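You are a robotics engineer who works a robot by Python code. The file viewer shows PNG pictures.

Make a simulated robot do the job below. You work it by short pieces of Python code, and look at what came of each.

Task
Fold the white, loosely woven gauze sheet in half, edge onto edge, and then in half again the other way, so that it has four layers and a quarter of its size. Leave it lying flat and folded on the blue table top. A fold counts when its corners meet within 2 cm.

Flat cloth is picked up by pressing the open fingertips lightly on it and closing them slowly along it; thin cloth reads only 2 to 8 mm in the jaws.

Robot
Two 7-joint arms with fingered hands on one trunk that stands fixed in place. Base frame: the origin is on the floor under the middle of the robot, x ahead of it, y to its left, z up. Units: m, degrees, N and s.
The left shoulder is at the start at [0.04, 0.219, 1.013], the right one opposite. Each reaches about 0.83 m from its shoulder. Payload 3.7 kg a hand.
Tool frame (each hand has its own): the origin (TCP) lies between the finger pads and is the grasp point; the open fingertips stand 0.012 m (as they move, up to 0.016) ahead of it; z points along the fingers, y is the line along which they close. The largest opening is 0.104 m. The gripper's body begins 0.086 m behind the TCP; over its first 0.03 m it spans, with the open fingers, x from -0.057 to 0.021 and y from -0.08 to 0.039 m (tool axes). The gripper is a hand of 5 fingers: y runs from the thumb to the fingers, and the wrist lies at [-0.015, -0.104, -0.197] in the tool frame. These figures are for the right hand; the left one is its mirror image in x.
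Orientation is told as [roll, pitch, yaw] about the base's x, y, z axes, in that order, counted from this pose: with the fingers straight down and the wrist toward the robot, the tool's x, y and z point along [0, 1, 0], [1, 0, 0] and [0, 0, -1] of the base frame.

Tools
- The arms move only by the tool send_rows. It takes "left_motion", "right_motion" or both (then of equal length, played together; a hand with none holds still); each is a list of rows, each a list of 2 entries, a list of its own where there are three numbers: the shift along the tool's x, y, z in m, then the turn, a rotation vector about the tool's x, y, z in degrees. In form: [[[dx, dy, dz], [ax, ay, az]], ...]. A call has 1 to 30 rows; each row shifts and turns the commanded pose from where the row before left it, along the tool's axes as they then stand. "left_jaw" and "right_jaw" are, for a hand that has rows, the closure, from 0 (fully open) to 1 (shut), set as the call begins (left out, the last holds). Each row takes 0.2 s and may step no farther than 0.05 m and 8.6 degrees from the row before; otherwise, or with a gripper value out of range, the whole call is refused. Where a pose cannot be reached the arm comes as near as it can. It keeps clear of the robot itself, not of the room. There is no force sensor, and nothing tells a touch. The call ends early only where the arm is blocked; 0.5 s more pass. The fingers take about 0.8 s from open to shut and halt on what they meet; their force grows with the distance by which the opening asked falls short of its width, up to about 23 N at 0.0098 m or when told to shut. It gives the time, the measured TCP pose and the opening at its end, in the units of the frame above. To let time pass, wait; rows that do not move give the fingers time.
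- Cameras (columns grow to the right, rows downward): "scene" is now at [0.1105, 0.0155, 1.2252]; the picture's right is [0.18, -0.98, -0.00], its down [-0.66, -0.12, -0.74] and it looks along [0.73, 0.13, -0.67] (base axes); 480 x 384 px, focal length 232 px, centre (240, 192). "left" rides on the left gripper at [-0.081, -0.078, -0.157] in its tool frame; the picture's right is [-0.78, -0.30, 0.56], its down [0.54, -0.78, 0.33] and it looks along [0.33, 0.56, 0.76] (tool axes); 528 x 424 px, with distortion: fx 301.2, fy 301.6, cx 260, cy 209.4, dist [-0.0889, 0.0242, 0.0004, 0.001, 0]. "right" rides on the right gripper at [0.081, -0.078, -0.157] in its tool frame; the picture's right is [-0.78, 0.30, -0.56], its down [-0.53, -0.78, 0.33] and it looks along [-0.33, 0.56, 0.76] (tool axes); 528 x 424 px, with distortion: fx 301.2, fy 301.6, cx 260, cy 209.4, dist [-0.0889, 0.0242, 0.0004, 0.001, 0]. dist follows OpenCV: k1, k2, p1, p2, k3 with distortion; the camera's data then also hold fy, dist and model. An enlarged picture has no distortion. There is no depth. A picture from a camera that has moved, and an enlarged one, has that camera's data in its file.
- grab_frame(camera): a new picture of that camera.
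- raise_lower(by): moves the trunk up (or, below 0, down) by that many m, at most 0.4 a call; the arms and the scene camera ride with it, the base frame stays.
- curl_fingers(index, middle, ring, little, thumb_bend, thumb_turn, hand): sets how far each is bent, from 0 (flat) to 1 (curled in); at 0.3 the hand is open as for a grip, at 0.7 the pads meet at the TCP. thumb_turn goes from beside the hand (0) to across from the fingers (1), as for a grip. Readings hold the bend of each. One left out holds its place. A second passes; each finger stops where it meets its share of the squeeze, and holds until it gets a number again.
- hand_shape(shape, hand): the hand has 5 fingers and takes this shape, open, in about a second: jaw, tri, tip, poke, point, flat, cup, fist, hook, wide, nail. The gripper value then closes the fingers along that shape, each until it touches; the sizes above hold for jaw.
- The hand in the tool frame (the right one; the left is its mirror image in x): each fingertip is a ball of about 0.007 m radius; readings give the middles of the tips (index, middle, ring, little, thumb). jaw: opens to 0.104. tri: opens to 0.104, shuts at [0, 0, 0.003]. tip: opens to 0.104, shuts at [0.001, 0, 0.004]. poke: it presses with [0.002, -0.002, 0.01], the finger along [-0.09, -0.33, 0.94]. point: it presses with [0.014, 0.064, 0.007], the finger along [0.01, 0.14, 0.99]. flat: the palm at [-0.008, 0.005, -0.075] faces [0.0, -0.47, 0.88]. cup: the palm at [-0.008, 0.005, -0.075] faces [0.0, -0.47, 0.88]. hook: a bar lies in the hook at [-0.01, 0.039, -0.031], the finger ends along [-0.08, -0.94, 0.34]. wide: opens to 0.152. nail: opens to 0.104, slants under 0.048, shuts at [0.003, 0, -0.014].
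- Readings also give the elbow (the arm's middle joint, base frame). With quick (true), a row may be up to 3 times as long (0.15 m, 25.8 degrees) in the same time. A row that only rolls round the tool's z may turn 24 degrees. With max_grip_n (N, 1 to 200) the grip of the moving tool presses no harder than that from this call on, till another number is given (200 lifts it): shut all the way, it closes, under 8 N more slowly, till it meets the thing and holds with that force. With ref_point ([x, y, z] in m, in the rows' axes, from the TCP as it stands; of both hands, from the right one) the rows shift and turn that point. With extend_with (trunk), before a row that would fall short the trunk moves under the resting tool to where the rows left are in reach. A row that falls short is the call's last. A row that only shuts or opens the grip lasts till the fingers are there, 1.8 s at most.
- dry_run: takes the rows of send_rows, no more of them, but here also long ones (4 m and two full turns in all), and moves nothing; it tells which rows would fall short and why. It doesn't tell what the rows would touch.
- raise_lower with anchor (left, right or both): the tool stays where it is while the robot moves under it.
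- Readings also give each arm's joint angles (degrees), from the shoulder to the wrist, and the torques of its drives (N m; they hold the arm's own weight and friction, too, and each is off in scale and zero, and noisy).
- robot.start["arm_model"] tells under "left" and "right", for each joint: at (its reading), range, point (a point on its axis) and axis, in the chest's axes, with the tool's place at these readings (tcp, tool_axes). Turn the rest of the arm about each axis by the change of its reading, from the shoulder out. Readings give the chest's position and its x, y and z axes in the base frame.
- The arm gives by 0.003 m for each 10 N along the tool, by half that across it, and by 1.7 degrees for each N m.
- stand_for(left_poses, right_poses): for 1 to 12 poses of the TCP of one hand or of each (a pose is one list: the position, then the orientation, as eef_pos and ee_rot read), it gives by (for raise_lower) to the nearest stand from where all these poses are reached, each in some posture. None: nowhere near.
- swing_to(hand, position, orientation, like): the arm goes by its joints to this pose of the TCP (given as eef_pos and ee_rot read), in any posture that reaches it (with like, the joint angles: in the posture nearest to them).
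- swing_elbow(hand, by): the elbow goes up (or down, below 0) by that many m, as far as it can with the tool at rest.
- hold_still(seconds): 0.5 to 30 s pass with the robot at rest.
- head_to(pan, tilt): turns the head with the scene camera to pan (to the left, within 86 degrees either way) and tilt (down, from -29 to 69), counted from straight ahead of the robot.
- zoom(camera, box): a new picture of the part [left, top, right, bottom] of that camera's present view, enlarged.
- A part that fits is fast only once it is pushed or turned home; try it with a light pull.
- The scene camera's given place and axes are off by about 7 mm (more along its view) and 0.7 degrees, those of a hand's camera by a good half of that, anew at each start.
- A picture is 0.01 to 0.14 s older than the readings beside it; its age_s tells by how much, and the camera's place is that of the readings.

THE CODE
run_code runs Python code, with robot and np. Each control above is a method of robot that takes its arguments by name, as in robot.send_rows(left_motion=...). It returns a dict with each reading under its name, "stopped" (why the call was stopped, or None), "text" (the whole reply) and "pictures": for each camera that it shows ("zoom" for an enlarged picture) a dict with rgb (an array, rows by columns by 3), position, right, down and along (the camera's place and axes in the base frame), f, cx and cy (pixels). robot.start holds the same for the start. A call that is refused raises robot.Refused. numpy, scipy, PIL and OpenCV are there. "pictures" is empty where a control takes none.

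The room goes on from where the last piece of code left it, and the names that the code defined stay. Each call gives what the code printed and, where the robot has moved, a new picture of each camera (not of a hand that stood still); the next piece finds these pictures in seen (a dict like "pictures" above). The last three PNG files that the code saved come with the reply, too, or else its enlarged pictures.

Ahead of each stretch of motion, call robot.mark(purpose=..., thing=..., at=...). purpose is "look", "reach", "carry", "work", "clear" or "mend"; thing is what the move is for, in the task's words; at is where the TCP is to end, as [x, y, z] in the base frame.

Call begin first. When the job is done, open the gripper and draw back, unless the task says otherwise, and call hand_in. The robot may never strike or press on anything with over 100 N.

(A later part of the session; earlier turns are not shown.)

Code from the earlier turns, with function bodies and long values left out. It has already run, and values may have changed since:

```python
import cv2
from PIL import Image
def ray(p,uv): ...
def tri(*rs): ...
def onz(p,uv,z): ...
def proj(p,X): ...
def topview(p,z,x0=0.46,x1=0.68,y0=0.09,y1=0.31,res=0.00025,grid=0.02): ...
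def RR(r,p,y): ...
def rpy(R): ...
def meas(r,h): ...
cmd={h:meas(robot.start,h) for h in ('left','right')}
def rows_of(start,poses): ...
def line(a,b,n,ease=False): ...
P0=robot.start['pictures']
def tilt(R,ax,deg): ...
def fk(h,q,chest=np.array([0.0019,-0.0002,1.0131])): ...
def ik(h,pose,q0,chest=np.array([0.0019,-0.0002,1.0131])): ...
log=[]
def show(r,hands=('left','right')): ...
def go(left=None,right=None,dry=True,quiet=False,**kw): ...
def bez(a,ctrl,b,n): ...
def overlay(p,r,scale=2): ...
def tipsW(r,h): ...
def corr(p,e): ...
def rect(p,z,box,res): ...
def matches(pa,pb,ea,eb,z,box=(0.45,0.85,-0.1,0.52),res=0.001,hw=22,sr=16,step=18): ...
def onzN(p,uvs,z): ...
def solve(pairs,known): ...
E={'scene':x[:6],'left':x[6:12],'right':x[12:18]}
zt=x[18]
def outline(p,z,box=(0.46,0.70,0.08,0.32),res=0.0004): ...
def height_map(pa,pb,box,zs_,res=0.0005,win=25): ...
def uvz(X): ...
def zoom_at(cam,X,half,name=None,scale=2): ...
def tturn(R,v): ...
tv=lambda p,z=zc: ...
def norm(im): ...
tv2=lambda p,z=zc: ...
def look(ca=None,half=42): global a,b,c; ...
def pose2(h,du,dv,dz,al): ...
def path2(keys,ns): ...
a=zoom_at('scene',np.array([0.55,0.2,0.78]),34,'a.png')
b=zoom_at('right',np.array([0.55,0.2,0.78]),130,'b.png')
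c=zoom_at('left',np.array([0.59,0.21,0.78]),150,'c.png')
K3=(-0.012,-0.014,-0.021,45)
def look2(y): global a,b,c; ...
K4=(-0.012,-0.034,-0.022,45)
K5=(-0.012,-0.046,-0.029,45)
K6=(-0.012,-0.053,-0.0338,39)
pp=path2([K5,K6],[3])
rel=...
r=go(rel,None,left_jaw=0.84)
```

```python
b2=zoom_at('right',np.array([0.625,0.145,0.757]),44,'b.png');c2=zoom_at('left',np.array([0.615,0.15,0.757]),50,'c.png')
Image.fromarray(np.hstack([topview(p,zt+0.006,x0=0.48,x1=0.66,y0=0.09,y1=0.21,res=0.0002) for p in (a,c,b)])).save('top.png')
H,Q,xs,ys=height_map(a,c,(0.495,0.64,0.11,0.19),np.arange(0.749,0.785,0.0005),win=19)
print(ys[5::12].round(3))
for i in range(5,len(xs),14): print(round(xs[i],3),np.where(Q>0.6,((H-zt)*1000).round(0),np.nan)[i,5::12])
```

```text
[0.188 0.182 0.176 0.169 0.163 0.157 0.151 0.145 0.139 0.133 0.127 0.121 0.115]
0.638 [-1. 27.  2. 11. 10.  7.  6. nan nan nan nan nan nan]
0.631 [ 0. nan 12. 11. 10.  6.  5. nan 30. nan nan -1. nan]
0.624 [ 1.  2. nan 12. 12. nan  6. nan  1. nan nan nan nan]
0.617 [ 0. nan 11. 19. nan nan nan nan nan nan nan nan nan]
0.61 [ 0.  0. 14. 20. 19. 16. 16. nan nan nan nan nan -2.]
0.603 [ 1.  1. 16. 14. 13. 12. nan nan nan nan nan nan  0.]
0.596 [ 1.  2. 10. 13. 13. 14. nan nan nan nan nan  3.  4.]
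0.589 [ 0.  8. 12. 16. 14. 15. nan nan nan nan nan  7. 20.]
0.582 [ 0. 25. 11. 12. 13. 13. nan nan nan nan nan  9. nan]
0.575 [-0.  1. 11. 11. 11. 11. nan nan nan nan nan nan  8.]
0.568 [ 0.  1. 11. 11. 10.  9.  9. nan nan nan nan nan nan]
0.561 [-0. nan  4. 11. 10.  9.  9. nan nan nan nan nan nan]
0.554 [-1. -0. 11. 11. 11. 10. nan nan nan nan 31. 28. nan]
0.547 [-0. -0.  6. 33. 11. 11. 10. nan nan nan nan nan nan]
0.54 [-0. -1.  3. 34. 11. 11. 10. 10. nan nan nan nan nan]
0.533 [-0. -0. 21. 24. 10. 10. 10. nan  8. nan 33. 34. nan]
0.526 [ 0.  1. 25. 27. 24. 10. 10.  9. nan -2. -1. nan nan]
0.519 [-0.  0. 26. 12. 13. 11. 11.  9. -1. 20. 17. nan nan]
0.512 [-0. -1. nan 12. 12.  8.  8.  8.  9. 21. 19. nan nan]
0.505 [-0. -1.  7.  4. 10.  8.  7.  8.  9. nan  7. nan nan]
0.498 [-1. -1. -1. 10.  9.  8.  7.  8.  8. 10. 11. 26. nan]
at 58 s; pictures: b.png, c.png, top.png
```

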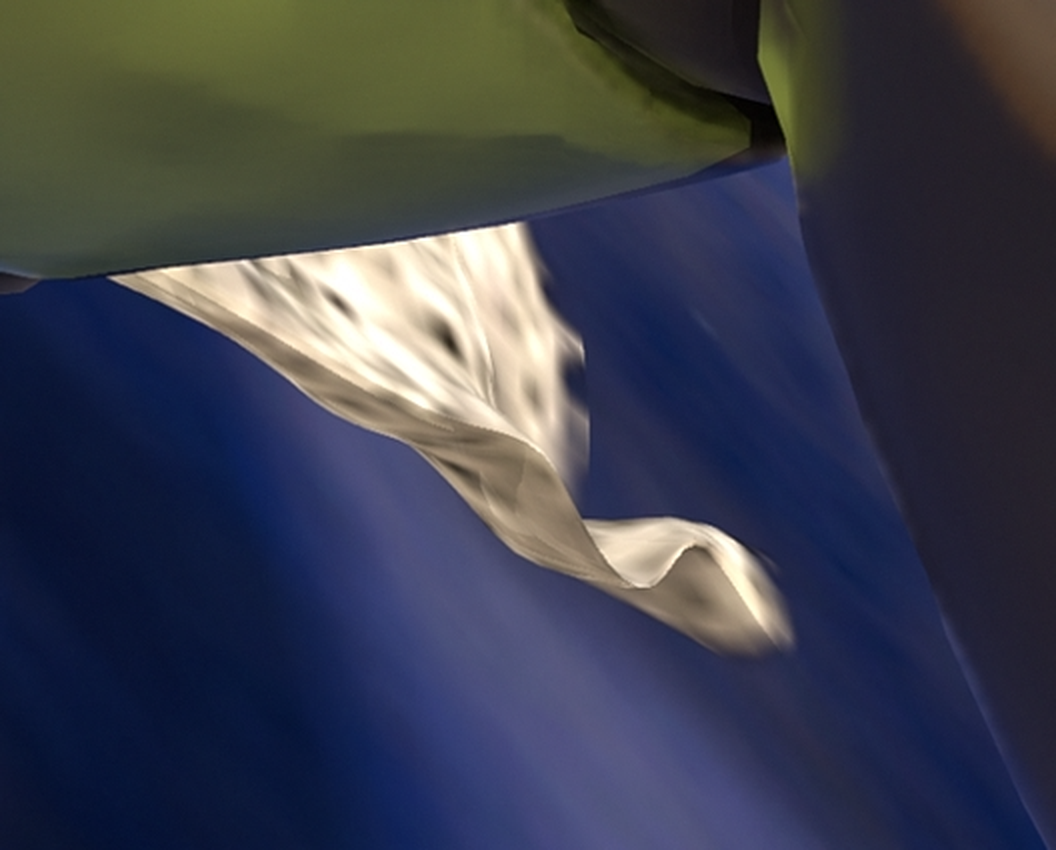

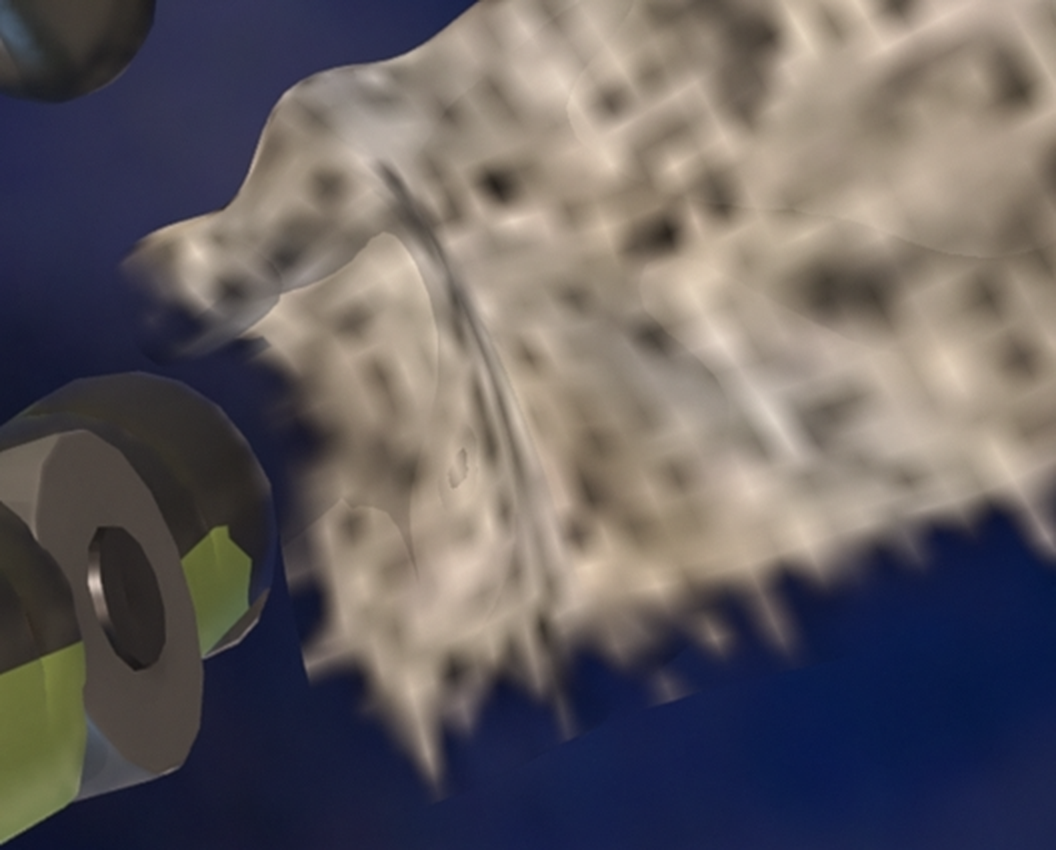

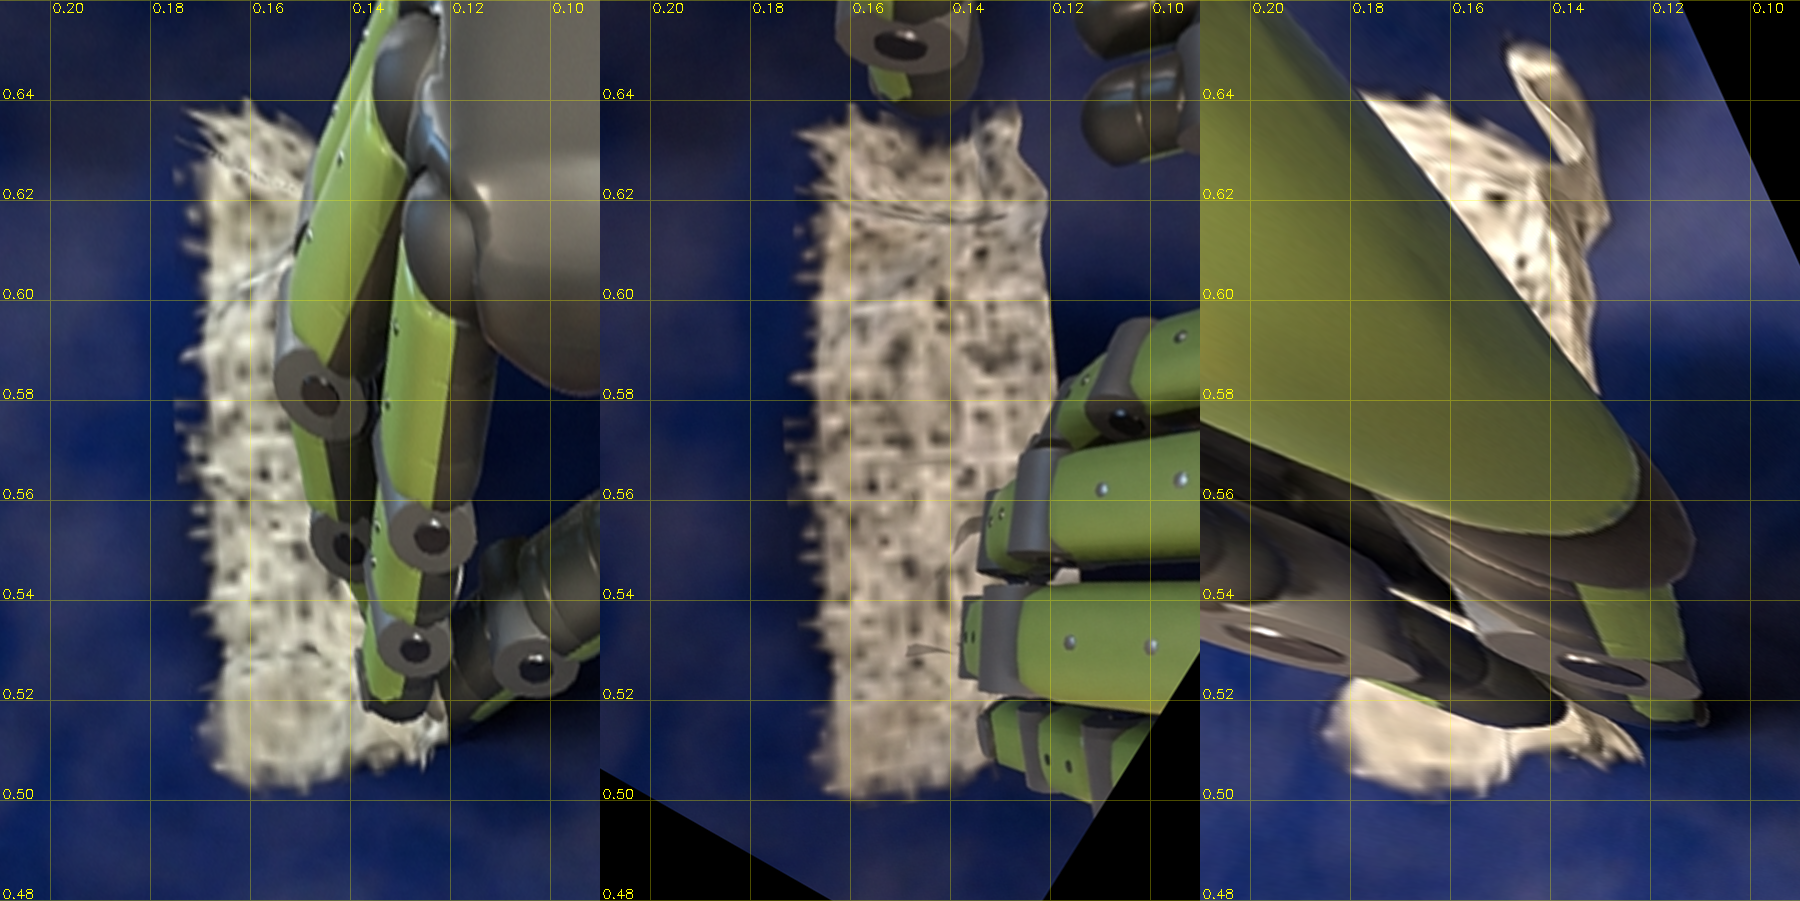

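```python
print('switch',tri(ray(corr(P0['scene'],E['scene']),(815/3,510/3)),ray(corr(P0['left'],E['left']),(917/2.5,279/2.5)),ray(corr(P0['right'],E['right']),(108/2.5,133/2.5))))
rel=[pose2('right',-0.012,-0.055,-0.0305,37),pose2('right',-0.012,-0.060,-0.027,36),pose2('right',-0.012,-0.068,-0.021,35),pose2('right',-0.012,-0.080,-0.012,35)]
park=(np.array([0.575,-0.005,0.83]),RR(0,-35,70))
rel+=line(rel[-1],park,6)
robot.mark(purpose='clear',thing='gauze sheet',at=park[0].round(3).tolist())
r=go(None,rel,right_jaw=0.84)
Cs=np.array([0.57,0.147,0.757])
a=zoom_at('scene',Cs,36,'a.png');b=zoom_at('right',Cs,85,'b.png');c=zoom_at('left',Cs,125,'c.png')
```

```text
switch (array([0.7271, 0.0145, 0.7697]), [np.float64(0.00035834031515050033), np.float64(0.0003566170459476862), np.float64(0.00016663736585026244)])
t 60.7 stopped None
right pos [ 0.574  -0.0048  0.8295] err mm [-1.   0.2 -0.5] rot [-0.5, -35.2, 70.0] w 0.0168 bend [0.63, 0.63, 0.64, 0.63, 0.64, 1.0]
   tips tool [[0.0062, 0.016, 0.0035], [-0.011, 0.0161, 0.004], [-0.0279, 0.0152, 0.0], [0.0004, -0.0161, 0.0036]] tip z [0.8358 0.8356 0.8385 0.85   0.8173]
   q [66.8, 34.8, -68.3, 83.2, 117.6, -34.3, -50.8] tau [14.87, 0.01, 7.1, 2.08, 0.5, 0.65, -0.13]
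at 61 s; pictures: scene, right, a.png, b.png, c.png
```

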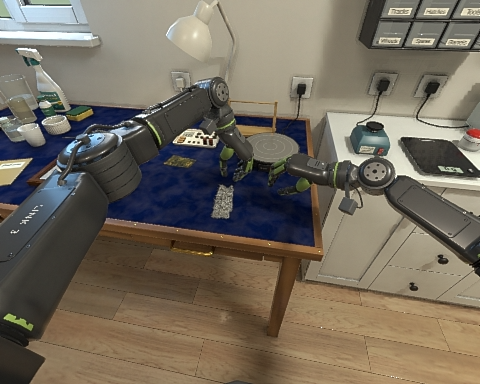

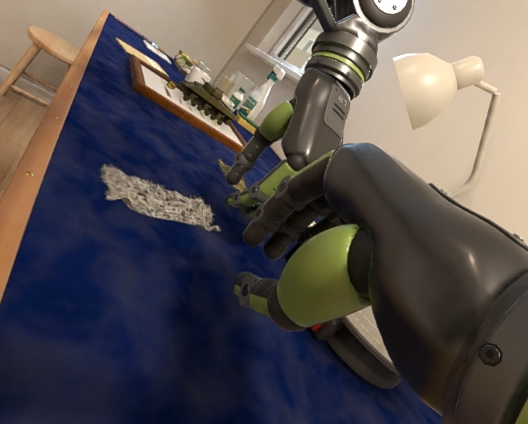

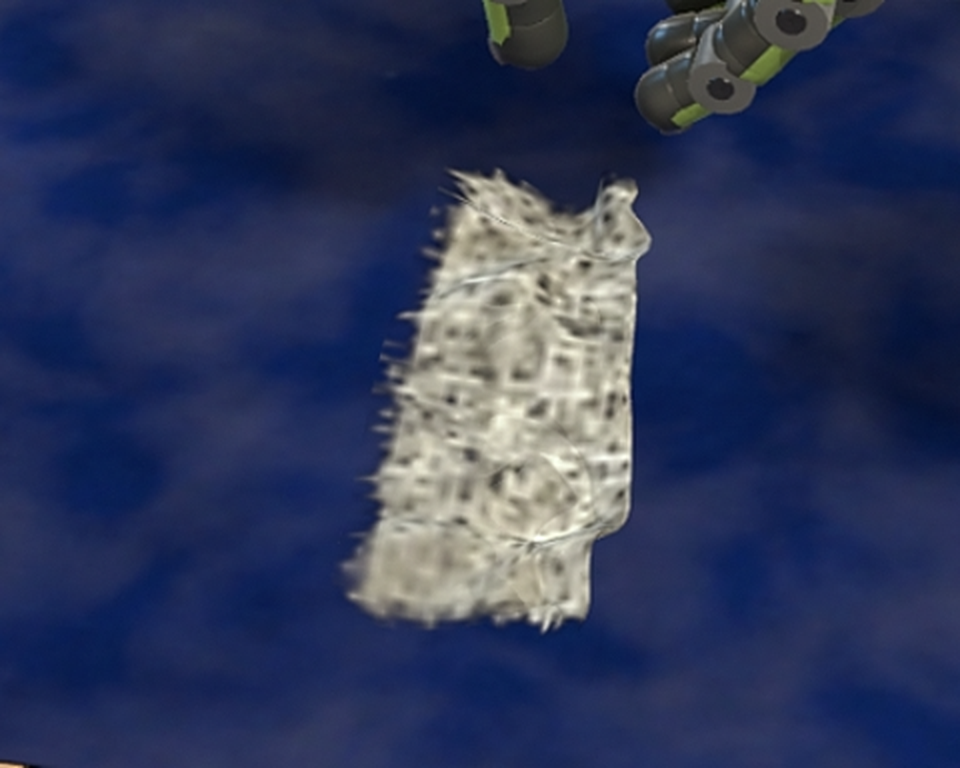

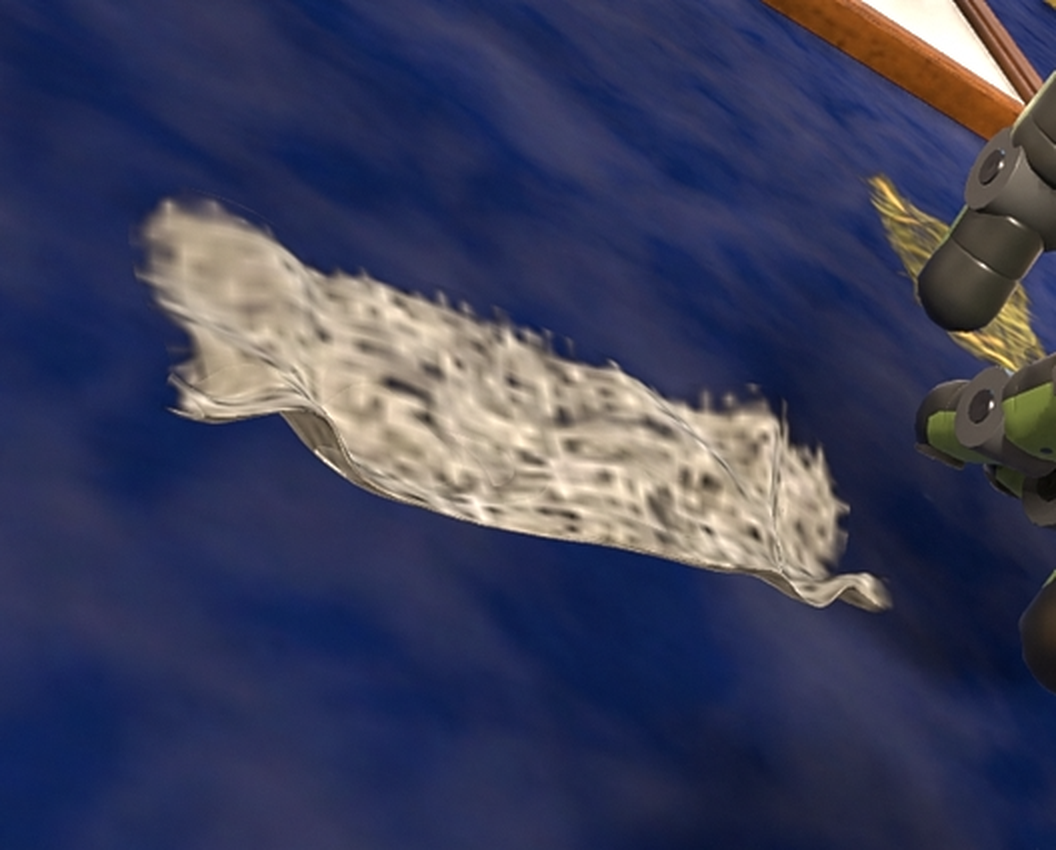

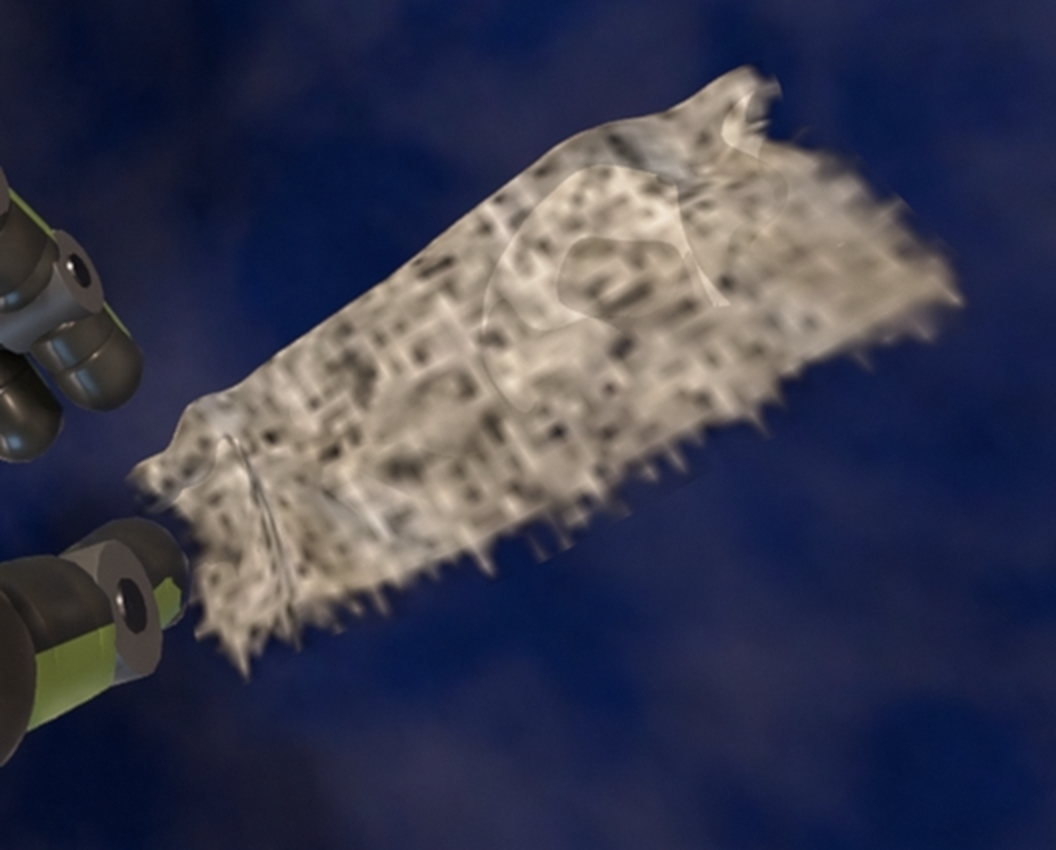

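```python
def hmap3(ps,box,zs_,res=0.0005,win=15):
    sc=[]
    for z in zs_:
        G=[]
        for p in ps:
            A,oa,xs,ys=rect(p,z,box,res);g=cv2.GaussianBlur(A.mean(2),(0,0),1.2);g-=cv2.GaussianBlur(g,(0,0),5);G.append(g*oa)
        bx=lambda t:cv2.GaussianBlur(t,(0,0),win/3)
        s=0;n=0
        for i in range(len(G)):
            for j in range(i+1,len(G)):
                s=s+bx(G[i]*G[j])/np.sqrt(bx(G[i]**2)*bx(G[j]**2)+1e-2);n+=1
        sc.append(s/n)
    sc=np.array(sc);return np.array(zs_)[sc.argmax(0)],sc.max(0),xs,ys
def hprint(ps,box,thr=0.55,si=10,sj=8,zmax=0.785):
    H,Q,xs,ys=hmap3(ps,box,np.arange(0.749,zmax,0.0005))
    print('      '+' '.join(f'{y*1000:4.0f}' for y in ys[4::sj]))
    for i in range(4,len(xs),si): print(f'{xs[i]*1000:5.0f} '+' '.join(f'{(h-zt)*1000:4.0f}' if q>thr else '   .' for h,q in zip(H[i,4::sj],Q[i,4::sj])))
hprint([a,b,c],(0.495,0.645,0.11,0.18))
hprint([a,c],(0.495,0.645,0.11,0.18),thr=0.7)
tv3=lambda p,z:topview(p,z,x0=0.48,x1=0.66,y0=0.09,y1=0.21,res=0.0002)
Image.fromarray(np.hstack([tv3(p,zt+0.009) for p in (a,c,b)])).save('top.png')
sA,sB,sC=a,b,c
a2=zoom_at('scene',np.array([0.51,0.145,0.756]),18,'a.png');b2=zoom_at('right',np.array([0.51,0.14,0.756]),44,'b.png')
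```

```text
178  174  170  166  162  158  154  150  146  142  138  134  130  126  122  118  114
  643    .   17   11   10    9    9    9    .    .    .    .   11   11   10   10    .    .
  638    .    .   13   12    9    9    7    6    3   10   11   11   12   10   10    .    .
  633    .    .    .   11   10    9    7    4    3    .    3    .   12   10    8    9    .
  628    .    .    .   12   12   11    .    5    .    .    .    .   11   11   10   10    .
  623    .    .    .    .    .    .    7    7    .    .    .    .    .    .   10    9    9
  618    .    .    .    .    .    .    .    .    .    .    .    .    .    .    .    9    9
  613    .    .    .    .   19   18    .    .    .    .    .    .    .    .    .    8    9
  608    .    .   18    .   18    .   15   16   12   12   11   11   10    .   11   11    9
  603    .    .    .   13   13   12    .   13   13   13    .    9    9    9   11   11   10
  598    .   12   13   13   12   12    .    .   14   14   13    .    9    9   10   10    9
  593    .   12   13   13   13    .    .   15   15    .    .    .    9    9   10    9    9
  588    .   13   13   14   13   14   15   15   15   14    .   11   10   10   10    9    9
  583   13   13   13   13   14   14   14   14   14   14   13   12   10   10    .    9    8
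  578    .   13   13   13   13   11   11   11   12   13   13   11   11   11    8    8    8
  573    .   25   12   12   11   11    .   10   10   10   10    .   11   10   10    8    8
  568    .   13   13   12   11   10    9    9   10    .    7    7    8    8    .    .    7
  563    .   13   13   12   12   12   10    9    7    7    7    7    .    .    8    7    7
  558    .   13   13   13    .    .    .    .    8    7    .    .    5    .    .    6    7
  553    .    .   13   13   13   12   12   10    9    .    6    6    5    .    .    .    6
  548   14    .   13   13   13   13   12   10   10   10    .    7    6    .    4    .    5
  543    .    .   13   13   13   13   12   12   10   10    9    8    5    5    4    4    5
  538    3    .   12   12   13   12   12   12   11   10    9    .    .    4    4    .    .
  533    .    .   12   12   12   12   11   11   11   10    9    .    5    .    .    .    .
  528    .    .   12   12   11   11   11   10   10   10   10    .    .    .    .    .    .
  523   27    .    .   12   12   12   12    .   11    .   10    .    .    .    .    .   14
  518    .    .    .   13   14   13   13   13    .   10    9    9    9    .    .    .   11
  513    .    .    .   14   14   14   14    .    .    7    8    8    9    .    .    .    8
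  508    .    .    .   14   13   13   13    9    8    7    8    8    9    .    .    .    7
  503    .   27   28   30   12   11   11    9    8    8    8    8    8    3    1    1    7
  498    .    .    .    .   12   11   11    9    8    8    7    7    8    0   -0   -0   -0
       178  174  170  166  162  158  154  150  146  142  138  134  130  126  122  118  114
  643   15   16   16   11    8    7    .    .    .    .    .   11   11   10    8    .    .
  638    .   13   13   12   10    8    6    5    2    2    3   11   11   10    9    .    .
  633    .   13   13   12   10    8    6    .    2    2    3    .   11    9    9    .   25
  628    .   13   13   12   11    .    5    5    .    3    2    .    7   10   11   11    .
  623    .    .   10    .    .    .    .    .    .    .    .    .    .    6    7    7    6
  618    .    9   10    .    .    .    .   22    .    .    .    .    .    7    8    8    8
  613    .    .    .    .   17   17    .    .    .    .    .    .    .    9    9    9    9
  608    .    .    .    .   14   14   15   12   12   12   10    9    9    9    9    9    9
  603    .   15   14   13   12   12   12   13   13   12   11    9    9    9    9    8    7
  598    .   11   12   12   12   12   13   13   14   12   12    .    8    9    8    7    6
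  593    .   12   12   12   12   13   13   14   14   12    .   10    9    9    8    7    6
  588    .   12   13   13   13   13   14   14   14   13   11   11   10    9    9    7    6
  583   24   12   13   13   13   13   13   13    8   13   11   11   10   10    9    7    6
  578    .   12   12   12   11   11   11   10    9    9   10   10   10   10    8    7    6
  573    1   12   12   11   10   10    9    9    9    9    9    9    9    8    8    8    7
  568   -1   12   12   11   11   10    9    9    .    7    7    6    7    8    8    7    5
  563   -1   12   12   11   11   11    9    8    7    6    6    6    6    .    6    6    5
  558    .   13   12   12   12   11   10    9    7    6    5    5    5    4    5    5    5
  553   -1   13   13   13   12   12   11    9    9    .    .    6    5    4    .    5    5
  548   -1   14   13   13   12   12   11   10    9    9    7    7    5    4    4    4    5
  543   -1    .   12   12   12   12   12   11   10    9    7    6    5    4    3    .    .
  538   -1   -1   11   11   11   12   12   11   10    9    8    6    .    4    4    .    .
  533   -1   -1   -0   11   11   11   11   10    9    9    9    .    .    .    .    .    .
  528   -1   -1    .   11   10   10   10   10    9    9    9    .    .    .    .    .    .
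  523   -1   -1    .   11   11   11   12   11   11   10    9    8    8    .    .    9   12
  518   -1   -1   13   13   13   12   12   12    .    8    .    8    8    .    .    8    6
  513   -1   -1   12   13   13   13   12    9    8    7    7    8    8    .    .    .    7
  508   -1   -1    .   13   13   12   11    9    8    7    7    8    9    .    .    .    7
  503    .    .    .   11   11   11   11    9    7    7    7    7    .    3    1    .    7
  498    .    .    .    .   11   11   10    8    7    7    7    7    9    .   -1   -1    .
at 61 s; pictures: top.png, a.png, b.png
```

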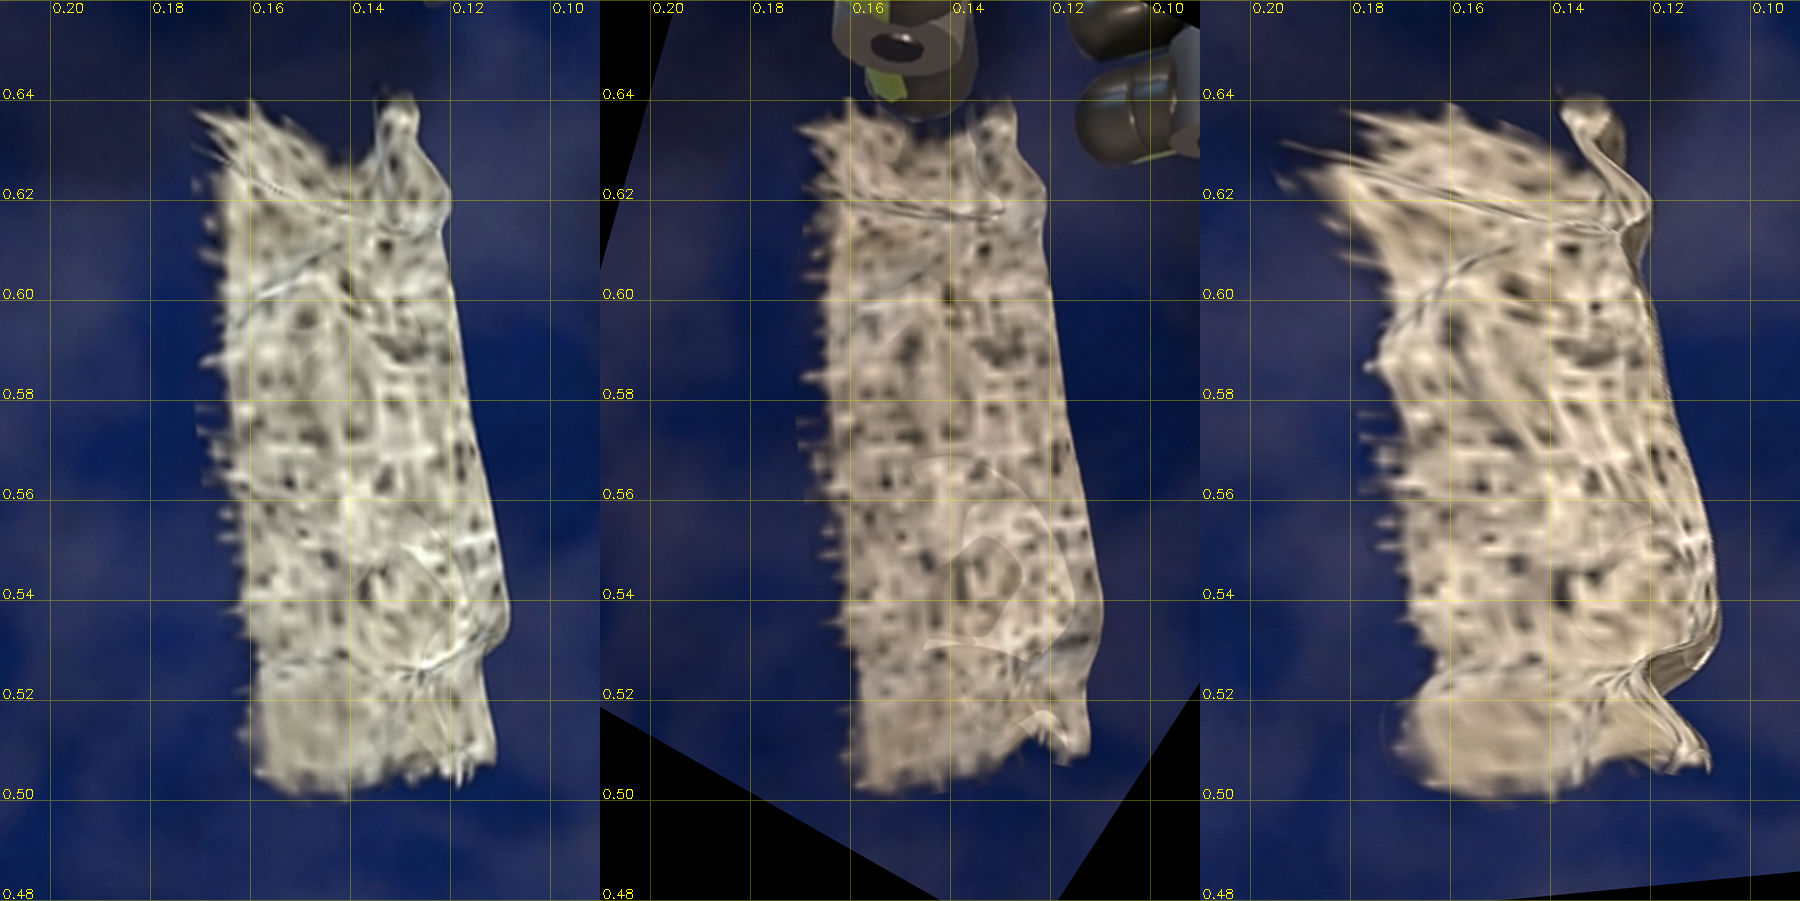

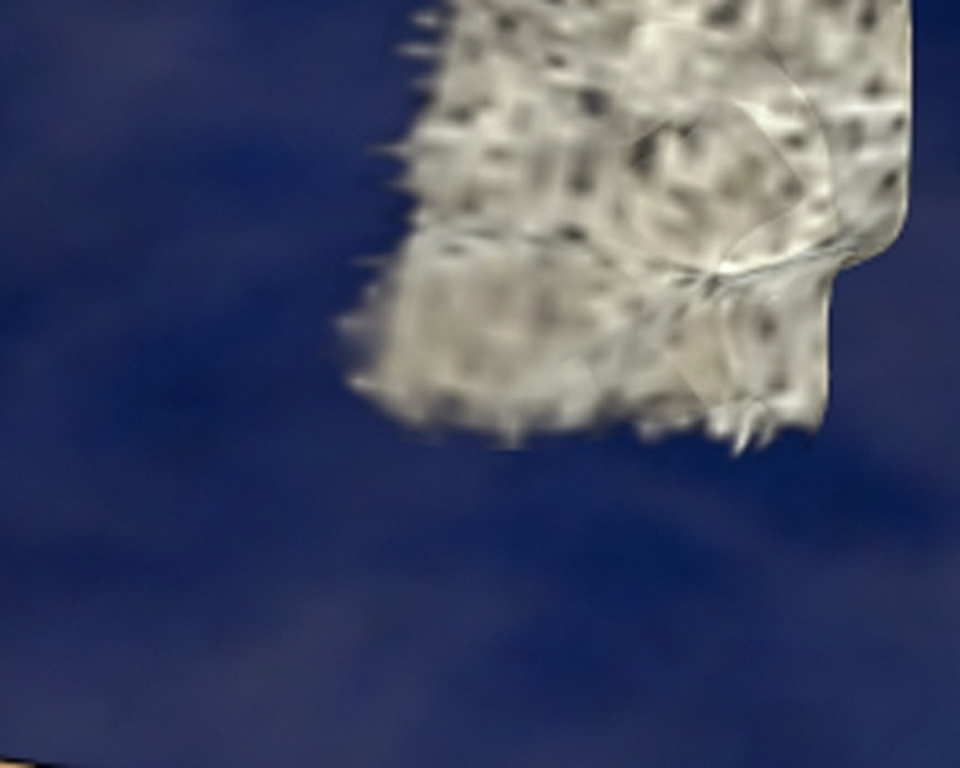

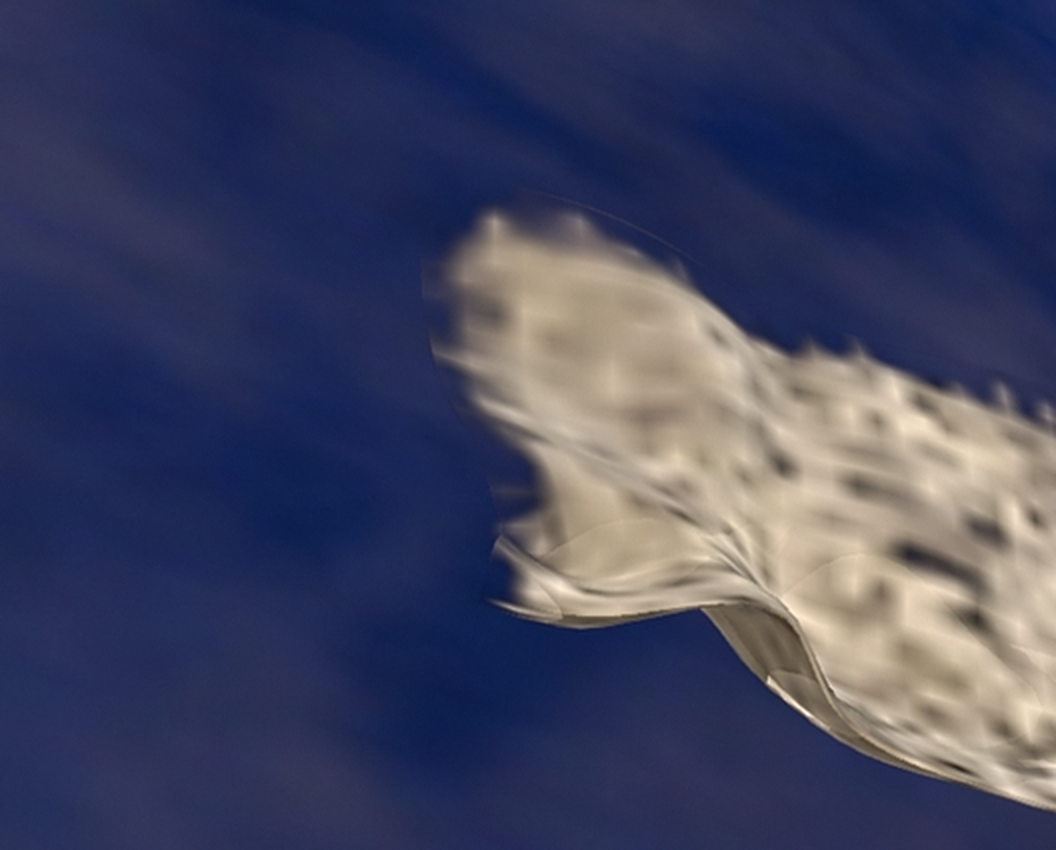

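```python
lk=(np.array([0.600,0.270,0.787]),RR(0,-40,-58))
pa=bez(cmd['left'],[np.array([0.60,0.21,0.83])],lk,10)
q=np.array(log[-2]['left_joint angles'])
for po in pa[2::3]+[pa[-1]]:
    q,e=ik('left',po,q);p,R,pts,axs=fk('left',q);print(q.round(0),round(e,1),'wrist',pts[5],'elbow',pts[3].round(2))
cam={'position':lk[0]+lk[1]@np.array([-0.081,-0.078,-0.157]),'right':lk[1]@np.array([-0.78,-0.30,0.56]),'down':lk[1]@np.array([0.54,-0.78,0.33]),'along':lk[1]@np.array([0.33,0.56,0.76]),'f':301,'cx':260,'cy':209,'dist':P0['left']['dist']}
print(cam['position'],proj(cam,[[0.5,0.16,0.755],[0.64,0.17,0.755],[0.5,0.11,0.755]]))
print(robot.dry_run(left_motion=rows_of(cmd['left'],pa))['text'])
print('mirror',onz(corr(P0['scene'],E['scene']),(305/3,573/3),zt))
```

```text
[ 84.  30. -74.  55. 105. -75. -58.] 0.0 wrist [0.5974 0.2635 1.021 ] elbow [0.32 0.36 0.99]
[ 70.  46. -63.  66. 118. -62. -64.] 0.0 wrist [0.5496 0.372  0.9672] elbow [0.26 0.43 0.94]
[ 53.  51. -49.  65. 134. -55. -78.] 0.0 wrist [0.5111 0.4413 0.8915] elbow [0.22 0.46 0.9 ]
[ 49.  51. -45.  64. 138. -55. -82.] 0.0 wrist [0.5032 0.4533 0.871 ] elbow [0.21 0.46 0.89]
[0.4462 0.3633 0.8571] [[473.5613 156.5995]
 [312.0837 217.0307]
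 [477.6061 123.5813]]
every row is in reach
left fingertips at the last pose, as now bent (base frame): [[0.601, 0.255, 0.794], [0.615, 0.264, 0.794], [0.628, 0.274, 0.798], [0.638, 0.287, 0.808], [0.593, 0.279, 0.774]]
mirror [0.5576 0.5227 0.7506]
at 61 s; pictures: scene
```

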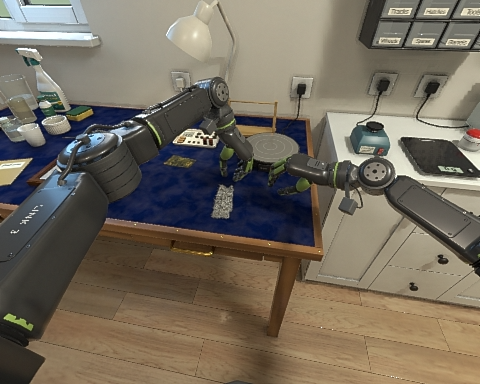

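```python
robot.mark(purpose='look',thing='gauze sheet',at=lk[0].round(3).tolist())
r=go(pa,None,dry=False)
c=zoom_at('left',np.array([0.56,0.155,0.757]),105,'c.png');c2=zoom_at('left',np.array([0.515,0.15,0.757]),48,'a.png');c3=zoom_at('left',np.array([0.615,0.16,0.757]),48,'b.png')
```

```text
t 63.8 stopped None
left pos [0.5971 0.271  0.7888] err mm [-2.9  1.   1.8] rot [-0.1, -40.0, -58.1] w 0.0178 bend [0.64, 0.64, 0.64, 0.64, 0.63, 1.0]
   tips tool [[-0.0064, 0.0148, 0.0041], [0.0117, 0.0151, 0.0034], [0.0263, 0.0155, 0.0], [0.0013, -0.0163, 0.0024]] tip z [0.7952 0.7959 0.7987 0.8099 0.7765]
   q [50.0, 52.2, -47.6, 65.6, 140.6, -53.9, -82.8] tau [11.7, 4.39, 3.42, 4.1, 0.56, 0.06, 0.01]
at 64 s; pictures: scene, left, c.png, a.png, b.png
```

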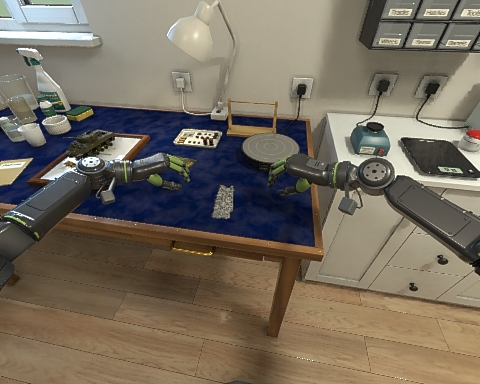

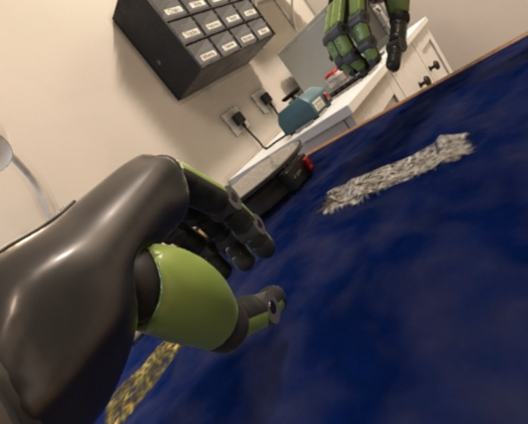

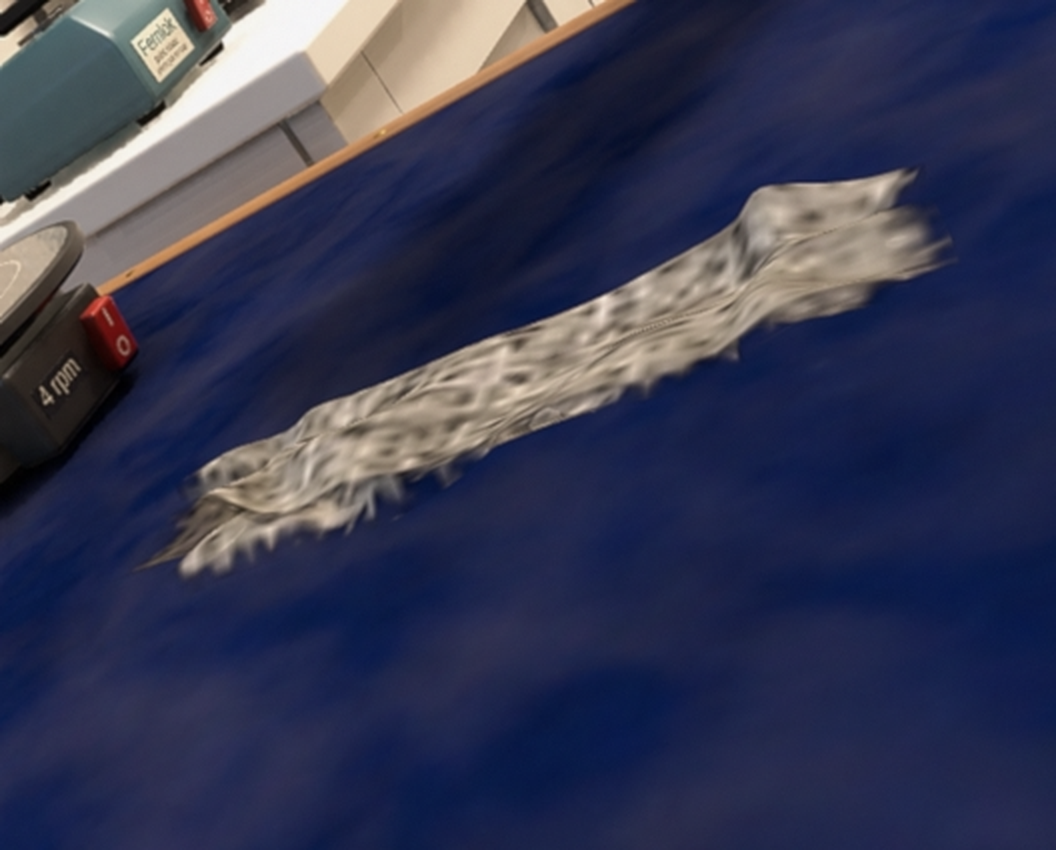

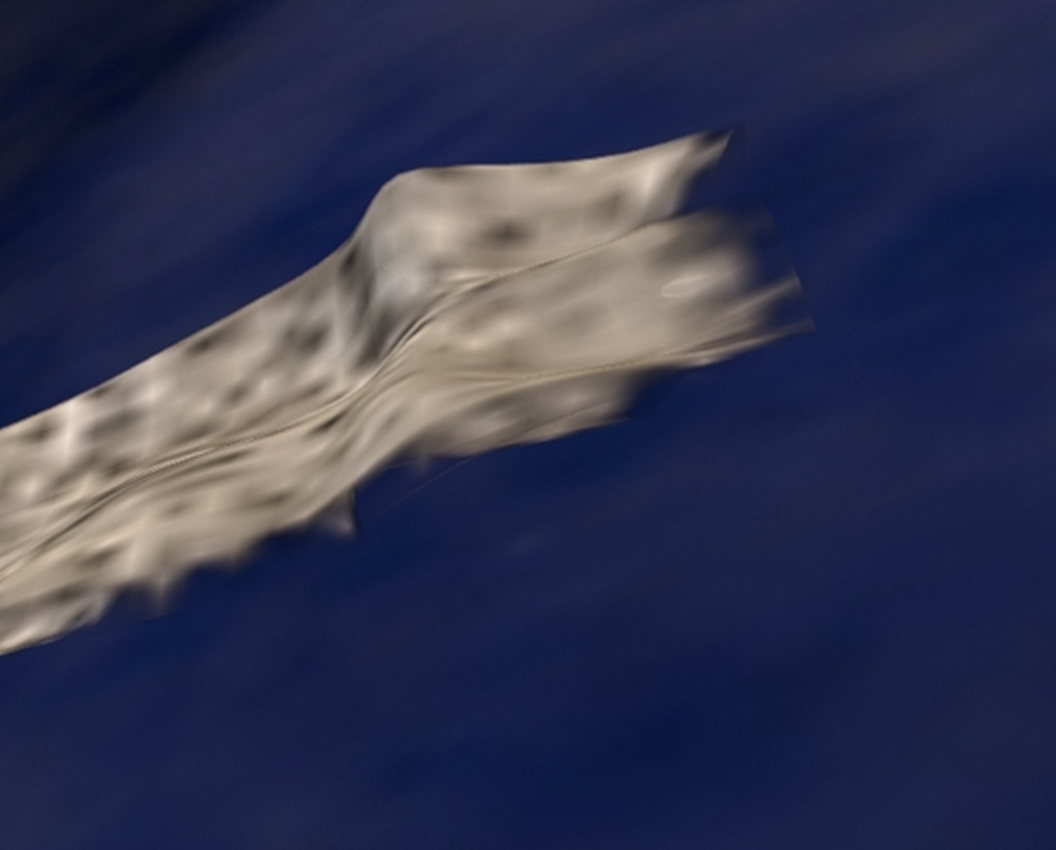

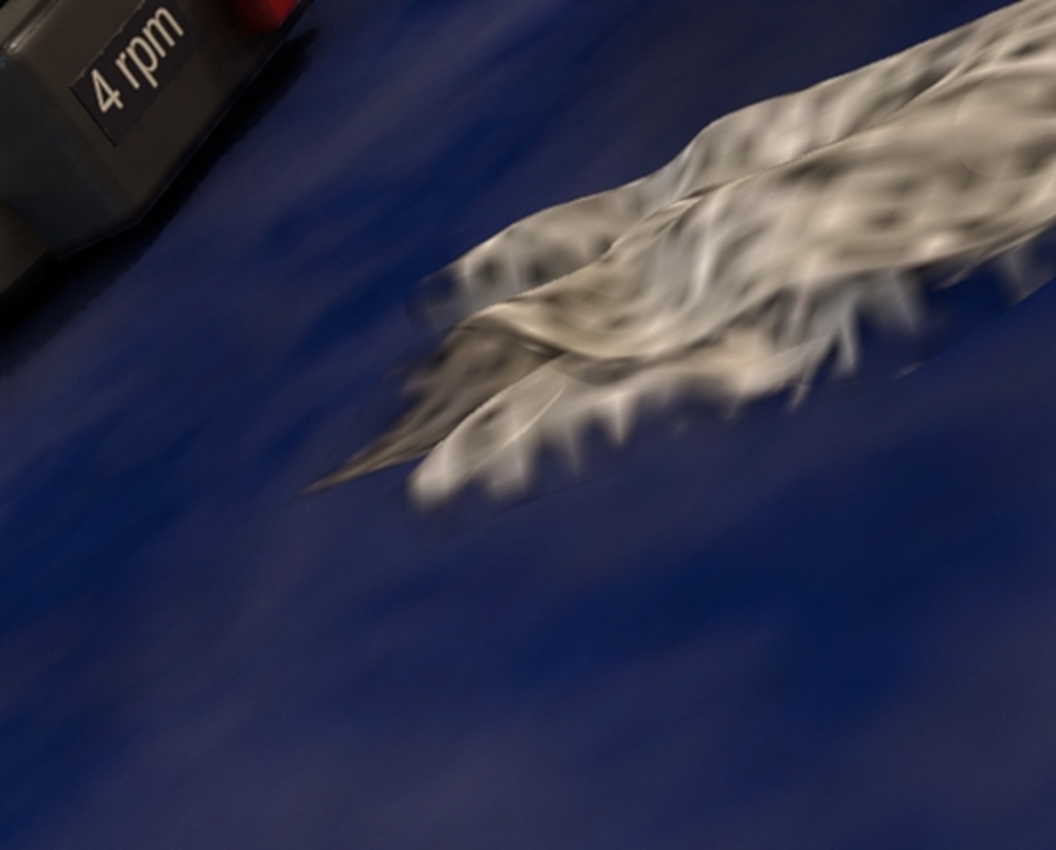

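```python
for nm,p,uv in (('far low',c3,(428,505)),('far low2',c3,(720,420)),('near low',c2,(622,415)),('near low2',c2,(420,475)),('mid low',c,(545,420)),('mid low',c,(600,405))):
    print(nm,onz(p,np.array(uv)/2,zt+0.001),onz(p,np.array(uv)/2,zt+0.004),onz(p,np.array(uv)/2,zt+0.008))
print('far top',tri(ray(c3,(305/2,492/2)),ray(sC,(246/2,678/2)),ray(sA,(450/2,170/2))))
print('near top',tri(ray(c2,(800/2,325/2)),ray(sC,(962/2,303/2)),ray(sA,(348/2,596/2))))
print('tuft',tri(ray(c2,(352/2,530/2)),ray(sC,(765/2,432/2))))
print('tuft2',tri(ray(c2,(620/2,412/2)),ray(sC,(935/2,337/2))))
```

```text
far low [0.6312 0.1576 0.7516] [0.626  0.1633 0.7546] [0.6189 0.171  0.7586]
far low2 [0.5998 0.1589 0.7516] [0.5954 0.1647 0.7546] [0.5896 0.1723 0.7586]
near low [0.512  0.1412 0.7516] [0.5101 0.1474 0.7546] [0.5077 0.1557 0.7586]
near low2 [0.525  0.1396 0.7516] [0.5228 0.1459 0.7546] [0.5199 0.1543 0.7586]
mid low [0.5596 0.1432 0.7516] [0.5564 0.1494 0.7546] [0.5522 0.1576 0.7586]
mid low [0.5499 0.1445 0.7516] [0.547  0.1507 0.7546] [0.5431 0.1589 0.7586]
far top (array([0.6323, 0.1694, 0.7632]), [np.float64(0.0016789175868403361), np.float64(0.0009816699909402597), np.float64(0.0009249351301224412)])
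near top (array([0.5007, 0.1581, 0.7622]), [np.float64(0.003894866688245675), np.float64(0.002395407184372239), np.float64(0.0019270588836190873)])
tuft (array([0.5292, 0.1629, 0.7596]), [np.float64(0.006756070875991809), np.float64(0.006756070875992005)])
tuft2 (array([0.5073, 0.1614, 0.7613]), [np.float64(0.0011452297777710802), np.float64(0.0011452297777711858)])
at 64 s; pictures: none, as the robot has not moved
```

```python
look_c,look_c2,look_c3=c,c2,c3
robot.mark(purpose='reach',thing='gauze sheet',at=cmd['left'][0].round(3).tolist())
r=robot.hand_shape(shape='flat',hand='left');log.append(r);show(r,['left']);print(r['left_fingertips'])
a=zoom_at('scene',np.array([0.60,0.28,0.83]),60,'a.png');b=zoom_at('right',np.array([0.60,0.26,0.83]),90,'b.png')
```

```text
t 64.7 stopped None
left pos [0.597  0.2708 0.789 ] err mm [-3.   0.8  2. ] rot [-0.1, -40.1, -58.2] w 0.096 bend [0.04, 0.05, 0.05, 0.07, 0.33, 0.15]
   tips tool [[-0.0117, 0.0932, -0.0207], [0.011, 0.0993, -0.0137], [0.0317, 0.0915, -0.0187], [-0.046, 0.0526, -0.0458]] tip z [0.8649 0.8634 0.8622 0.8587 0.858 ]
   q [50.0, 52.2, -47.6, 65.7, 140.6, -53.8, -82.8] tau [11.57, 4.58, 3.7, 3.44, 0.7, 0.04, -0.04]
[[-0.0117, 0.0932, -0.0207], [0.011, 0.0993, -0.0137], [0.0317, 0.0915, -0.0187], [0.0562, 0.0708, -0.0316], [-0.046, 0.0526, -0.0458]]
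at 65 s; pictures: scene, left, a.png, b.png
```

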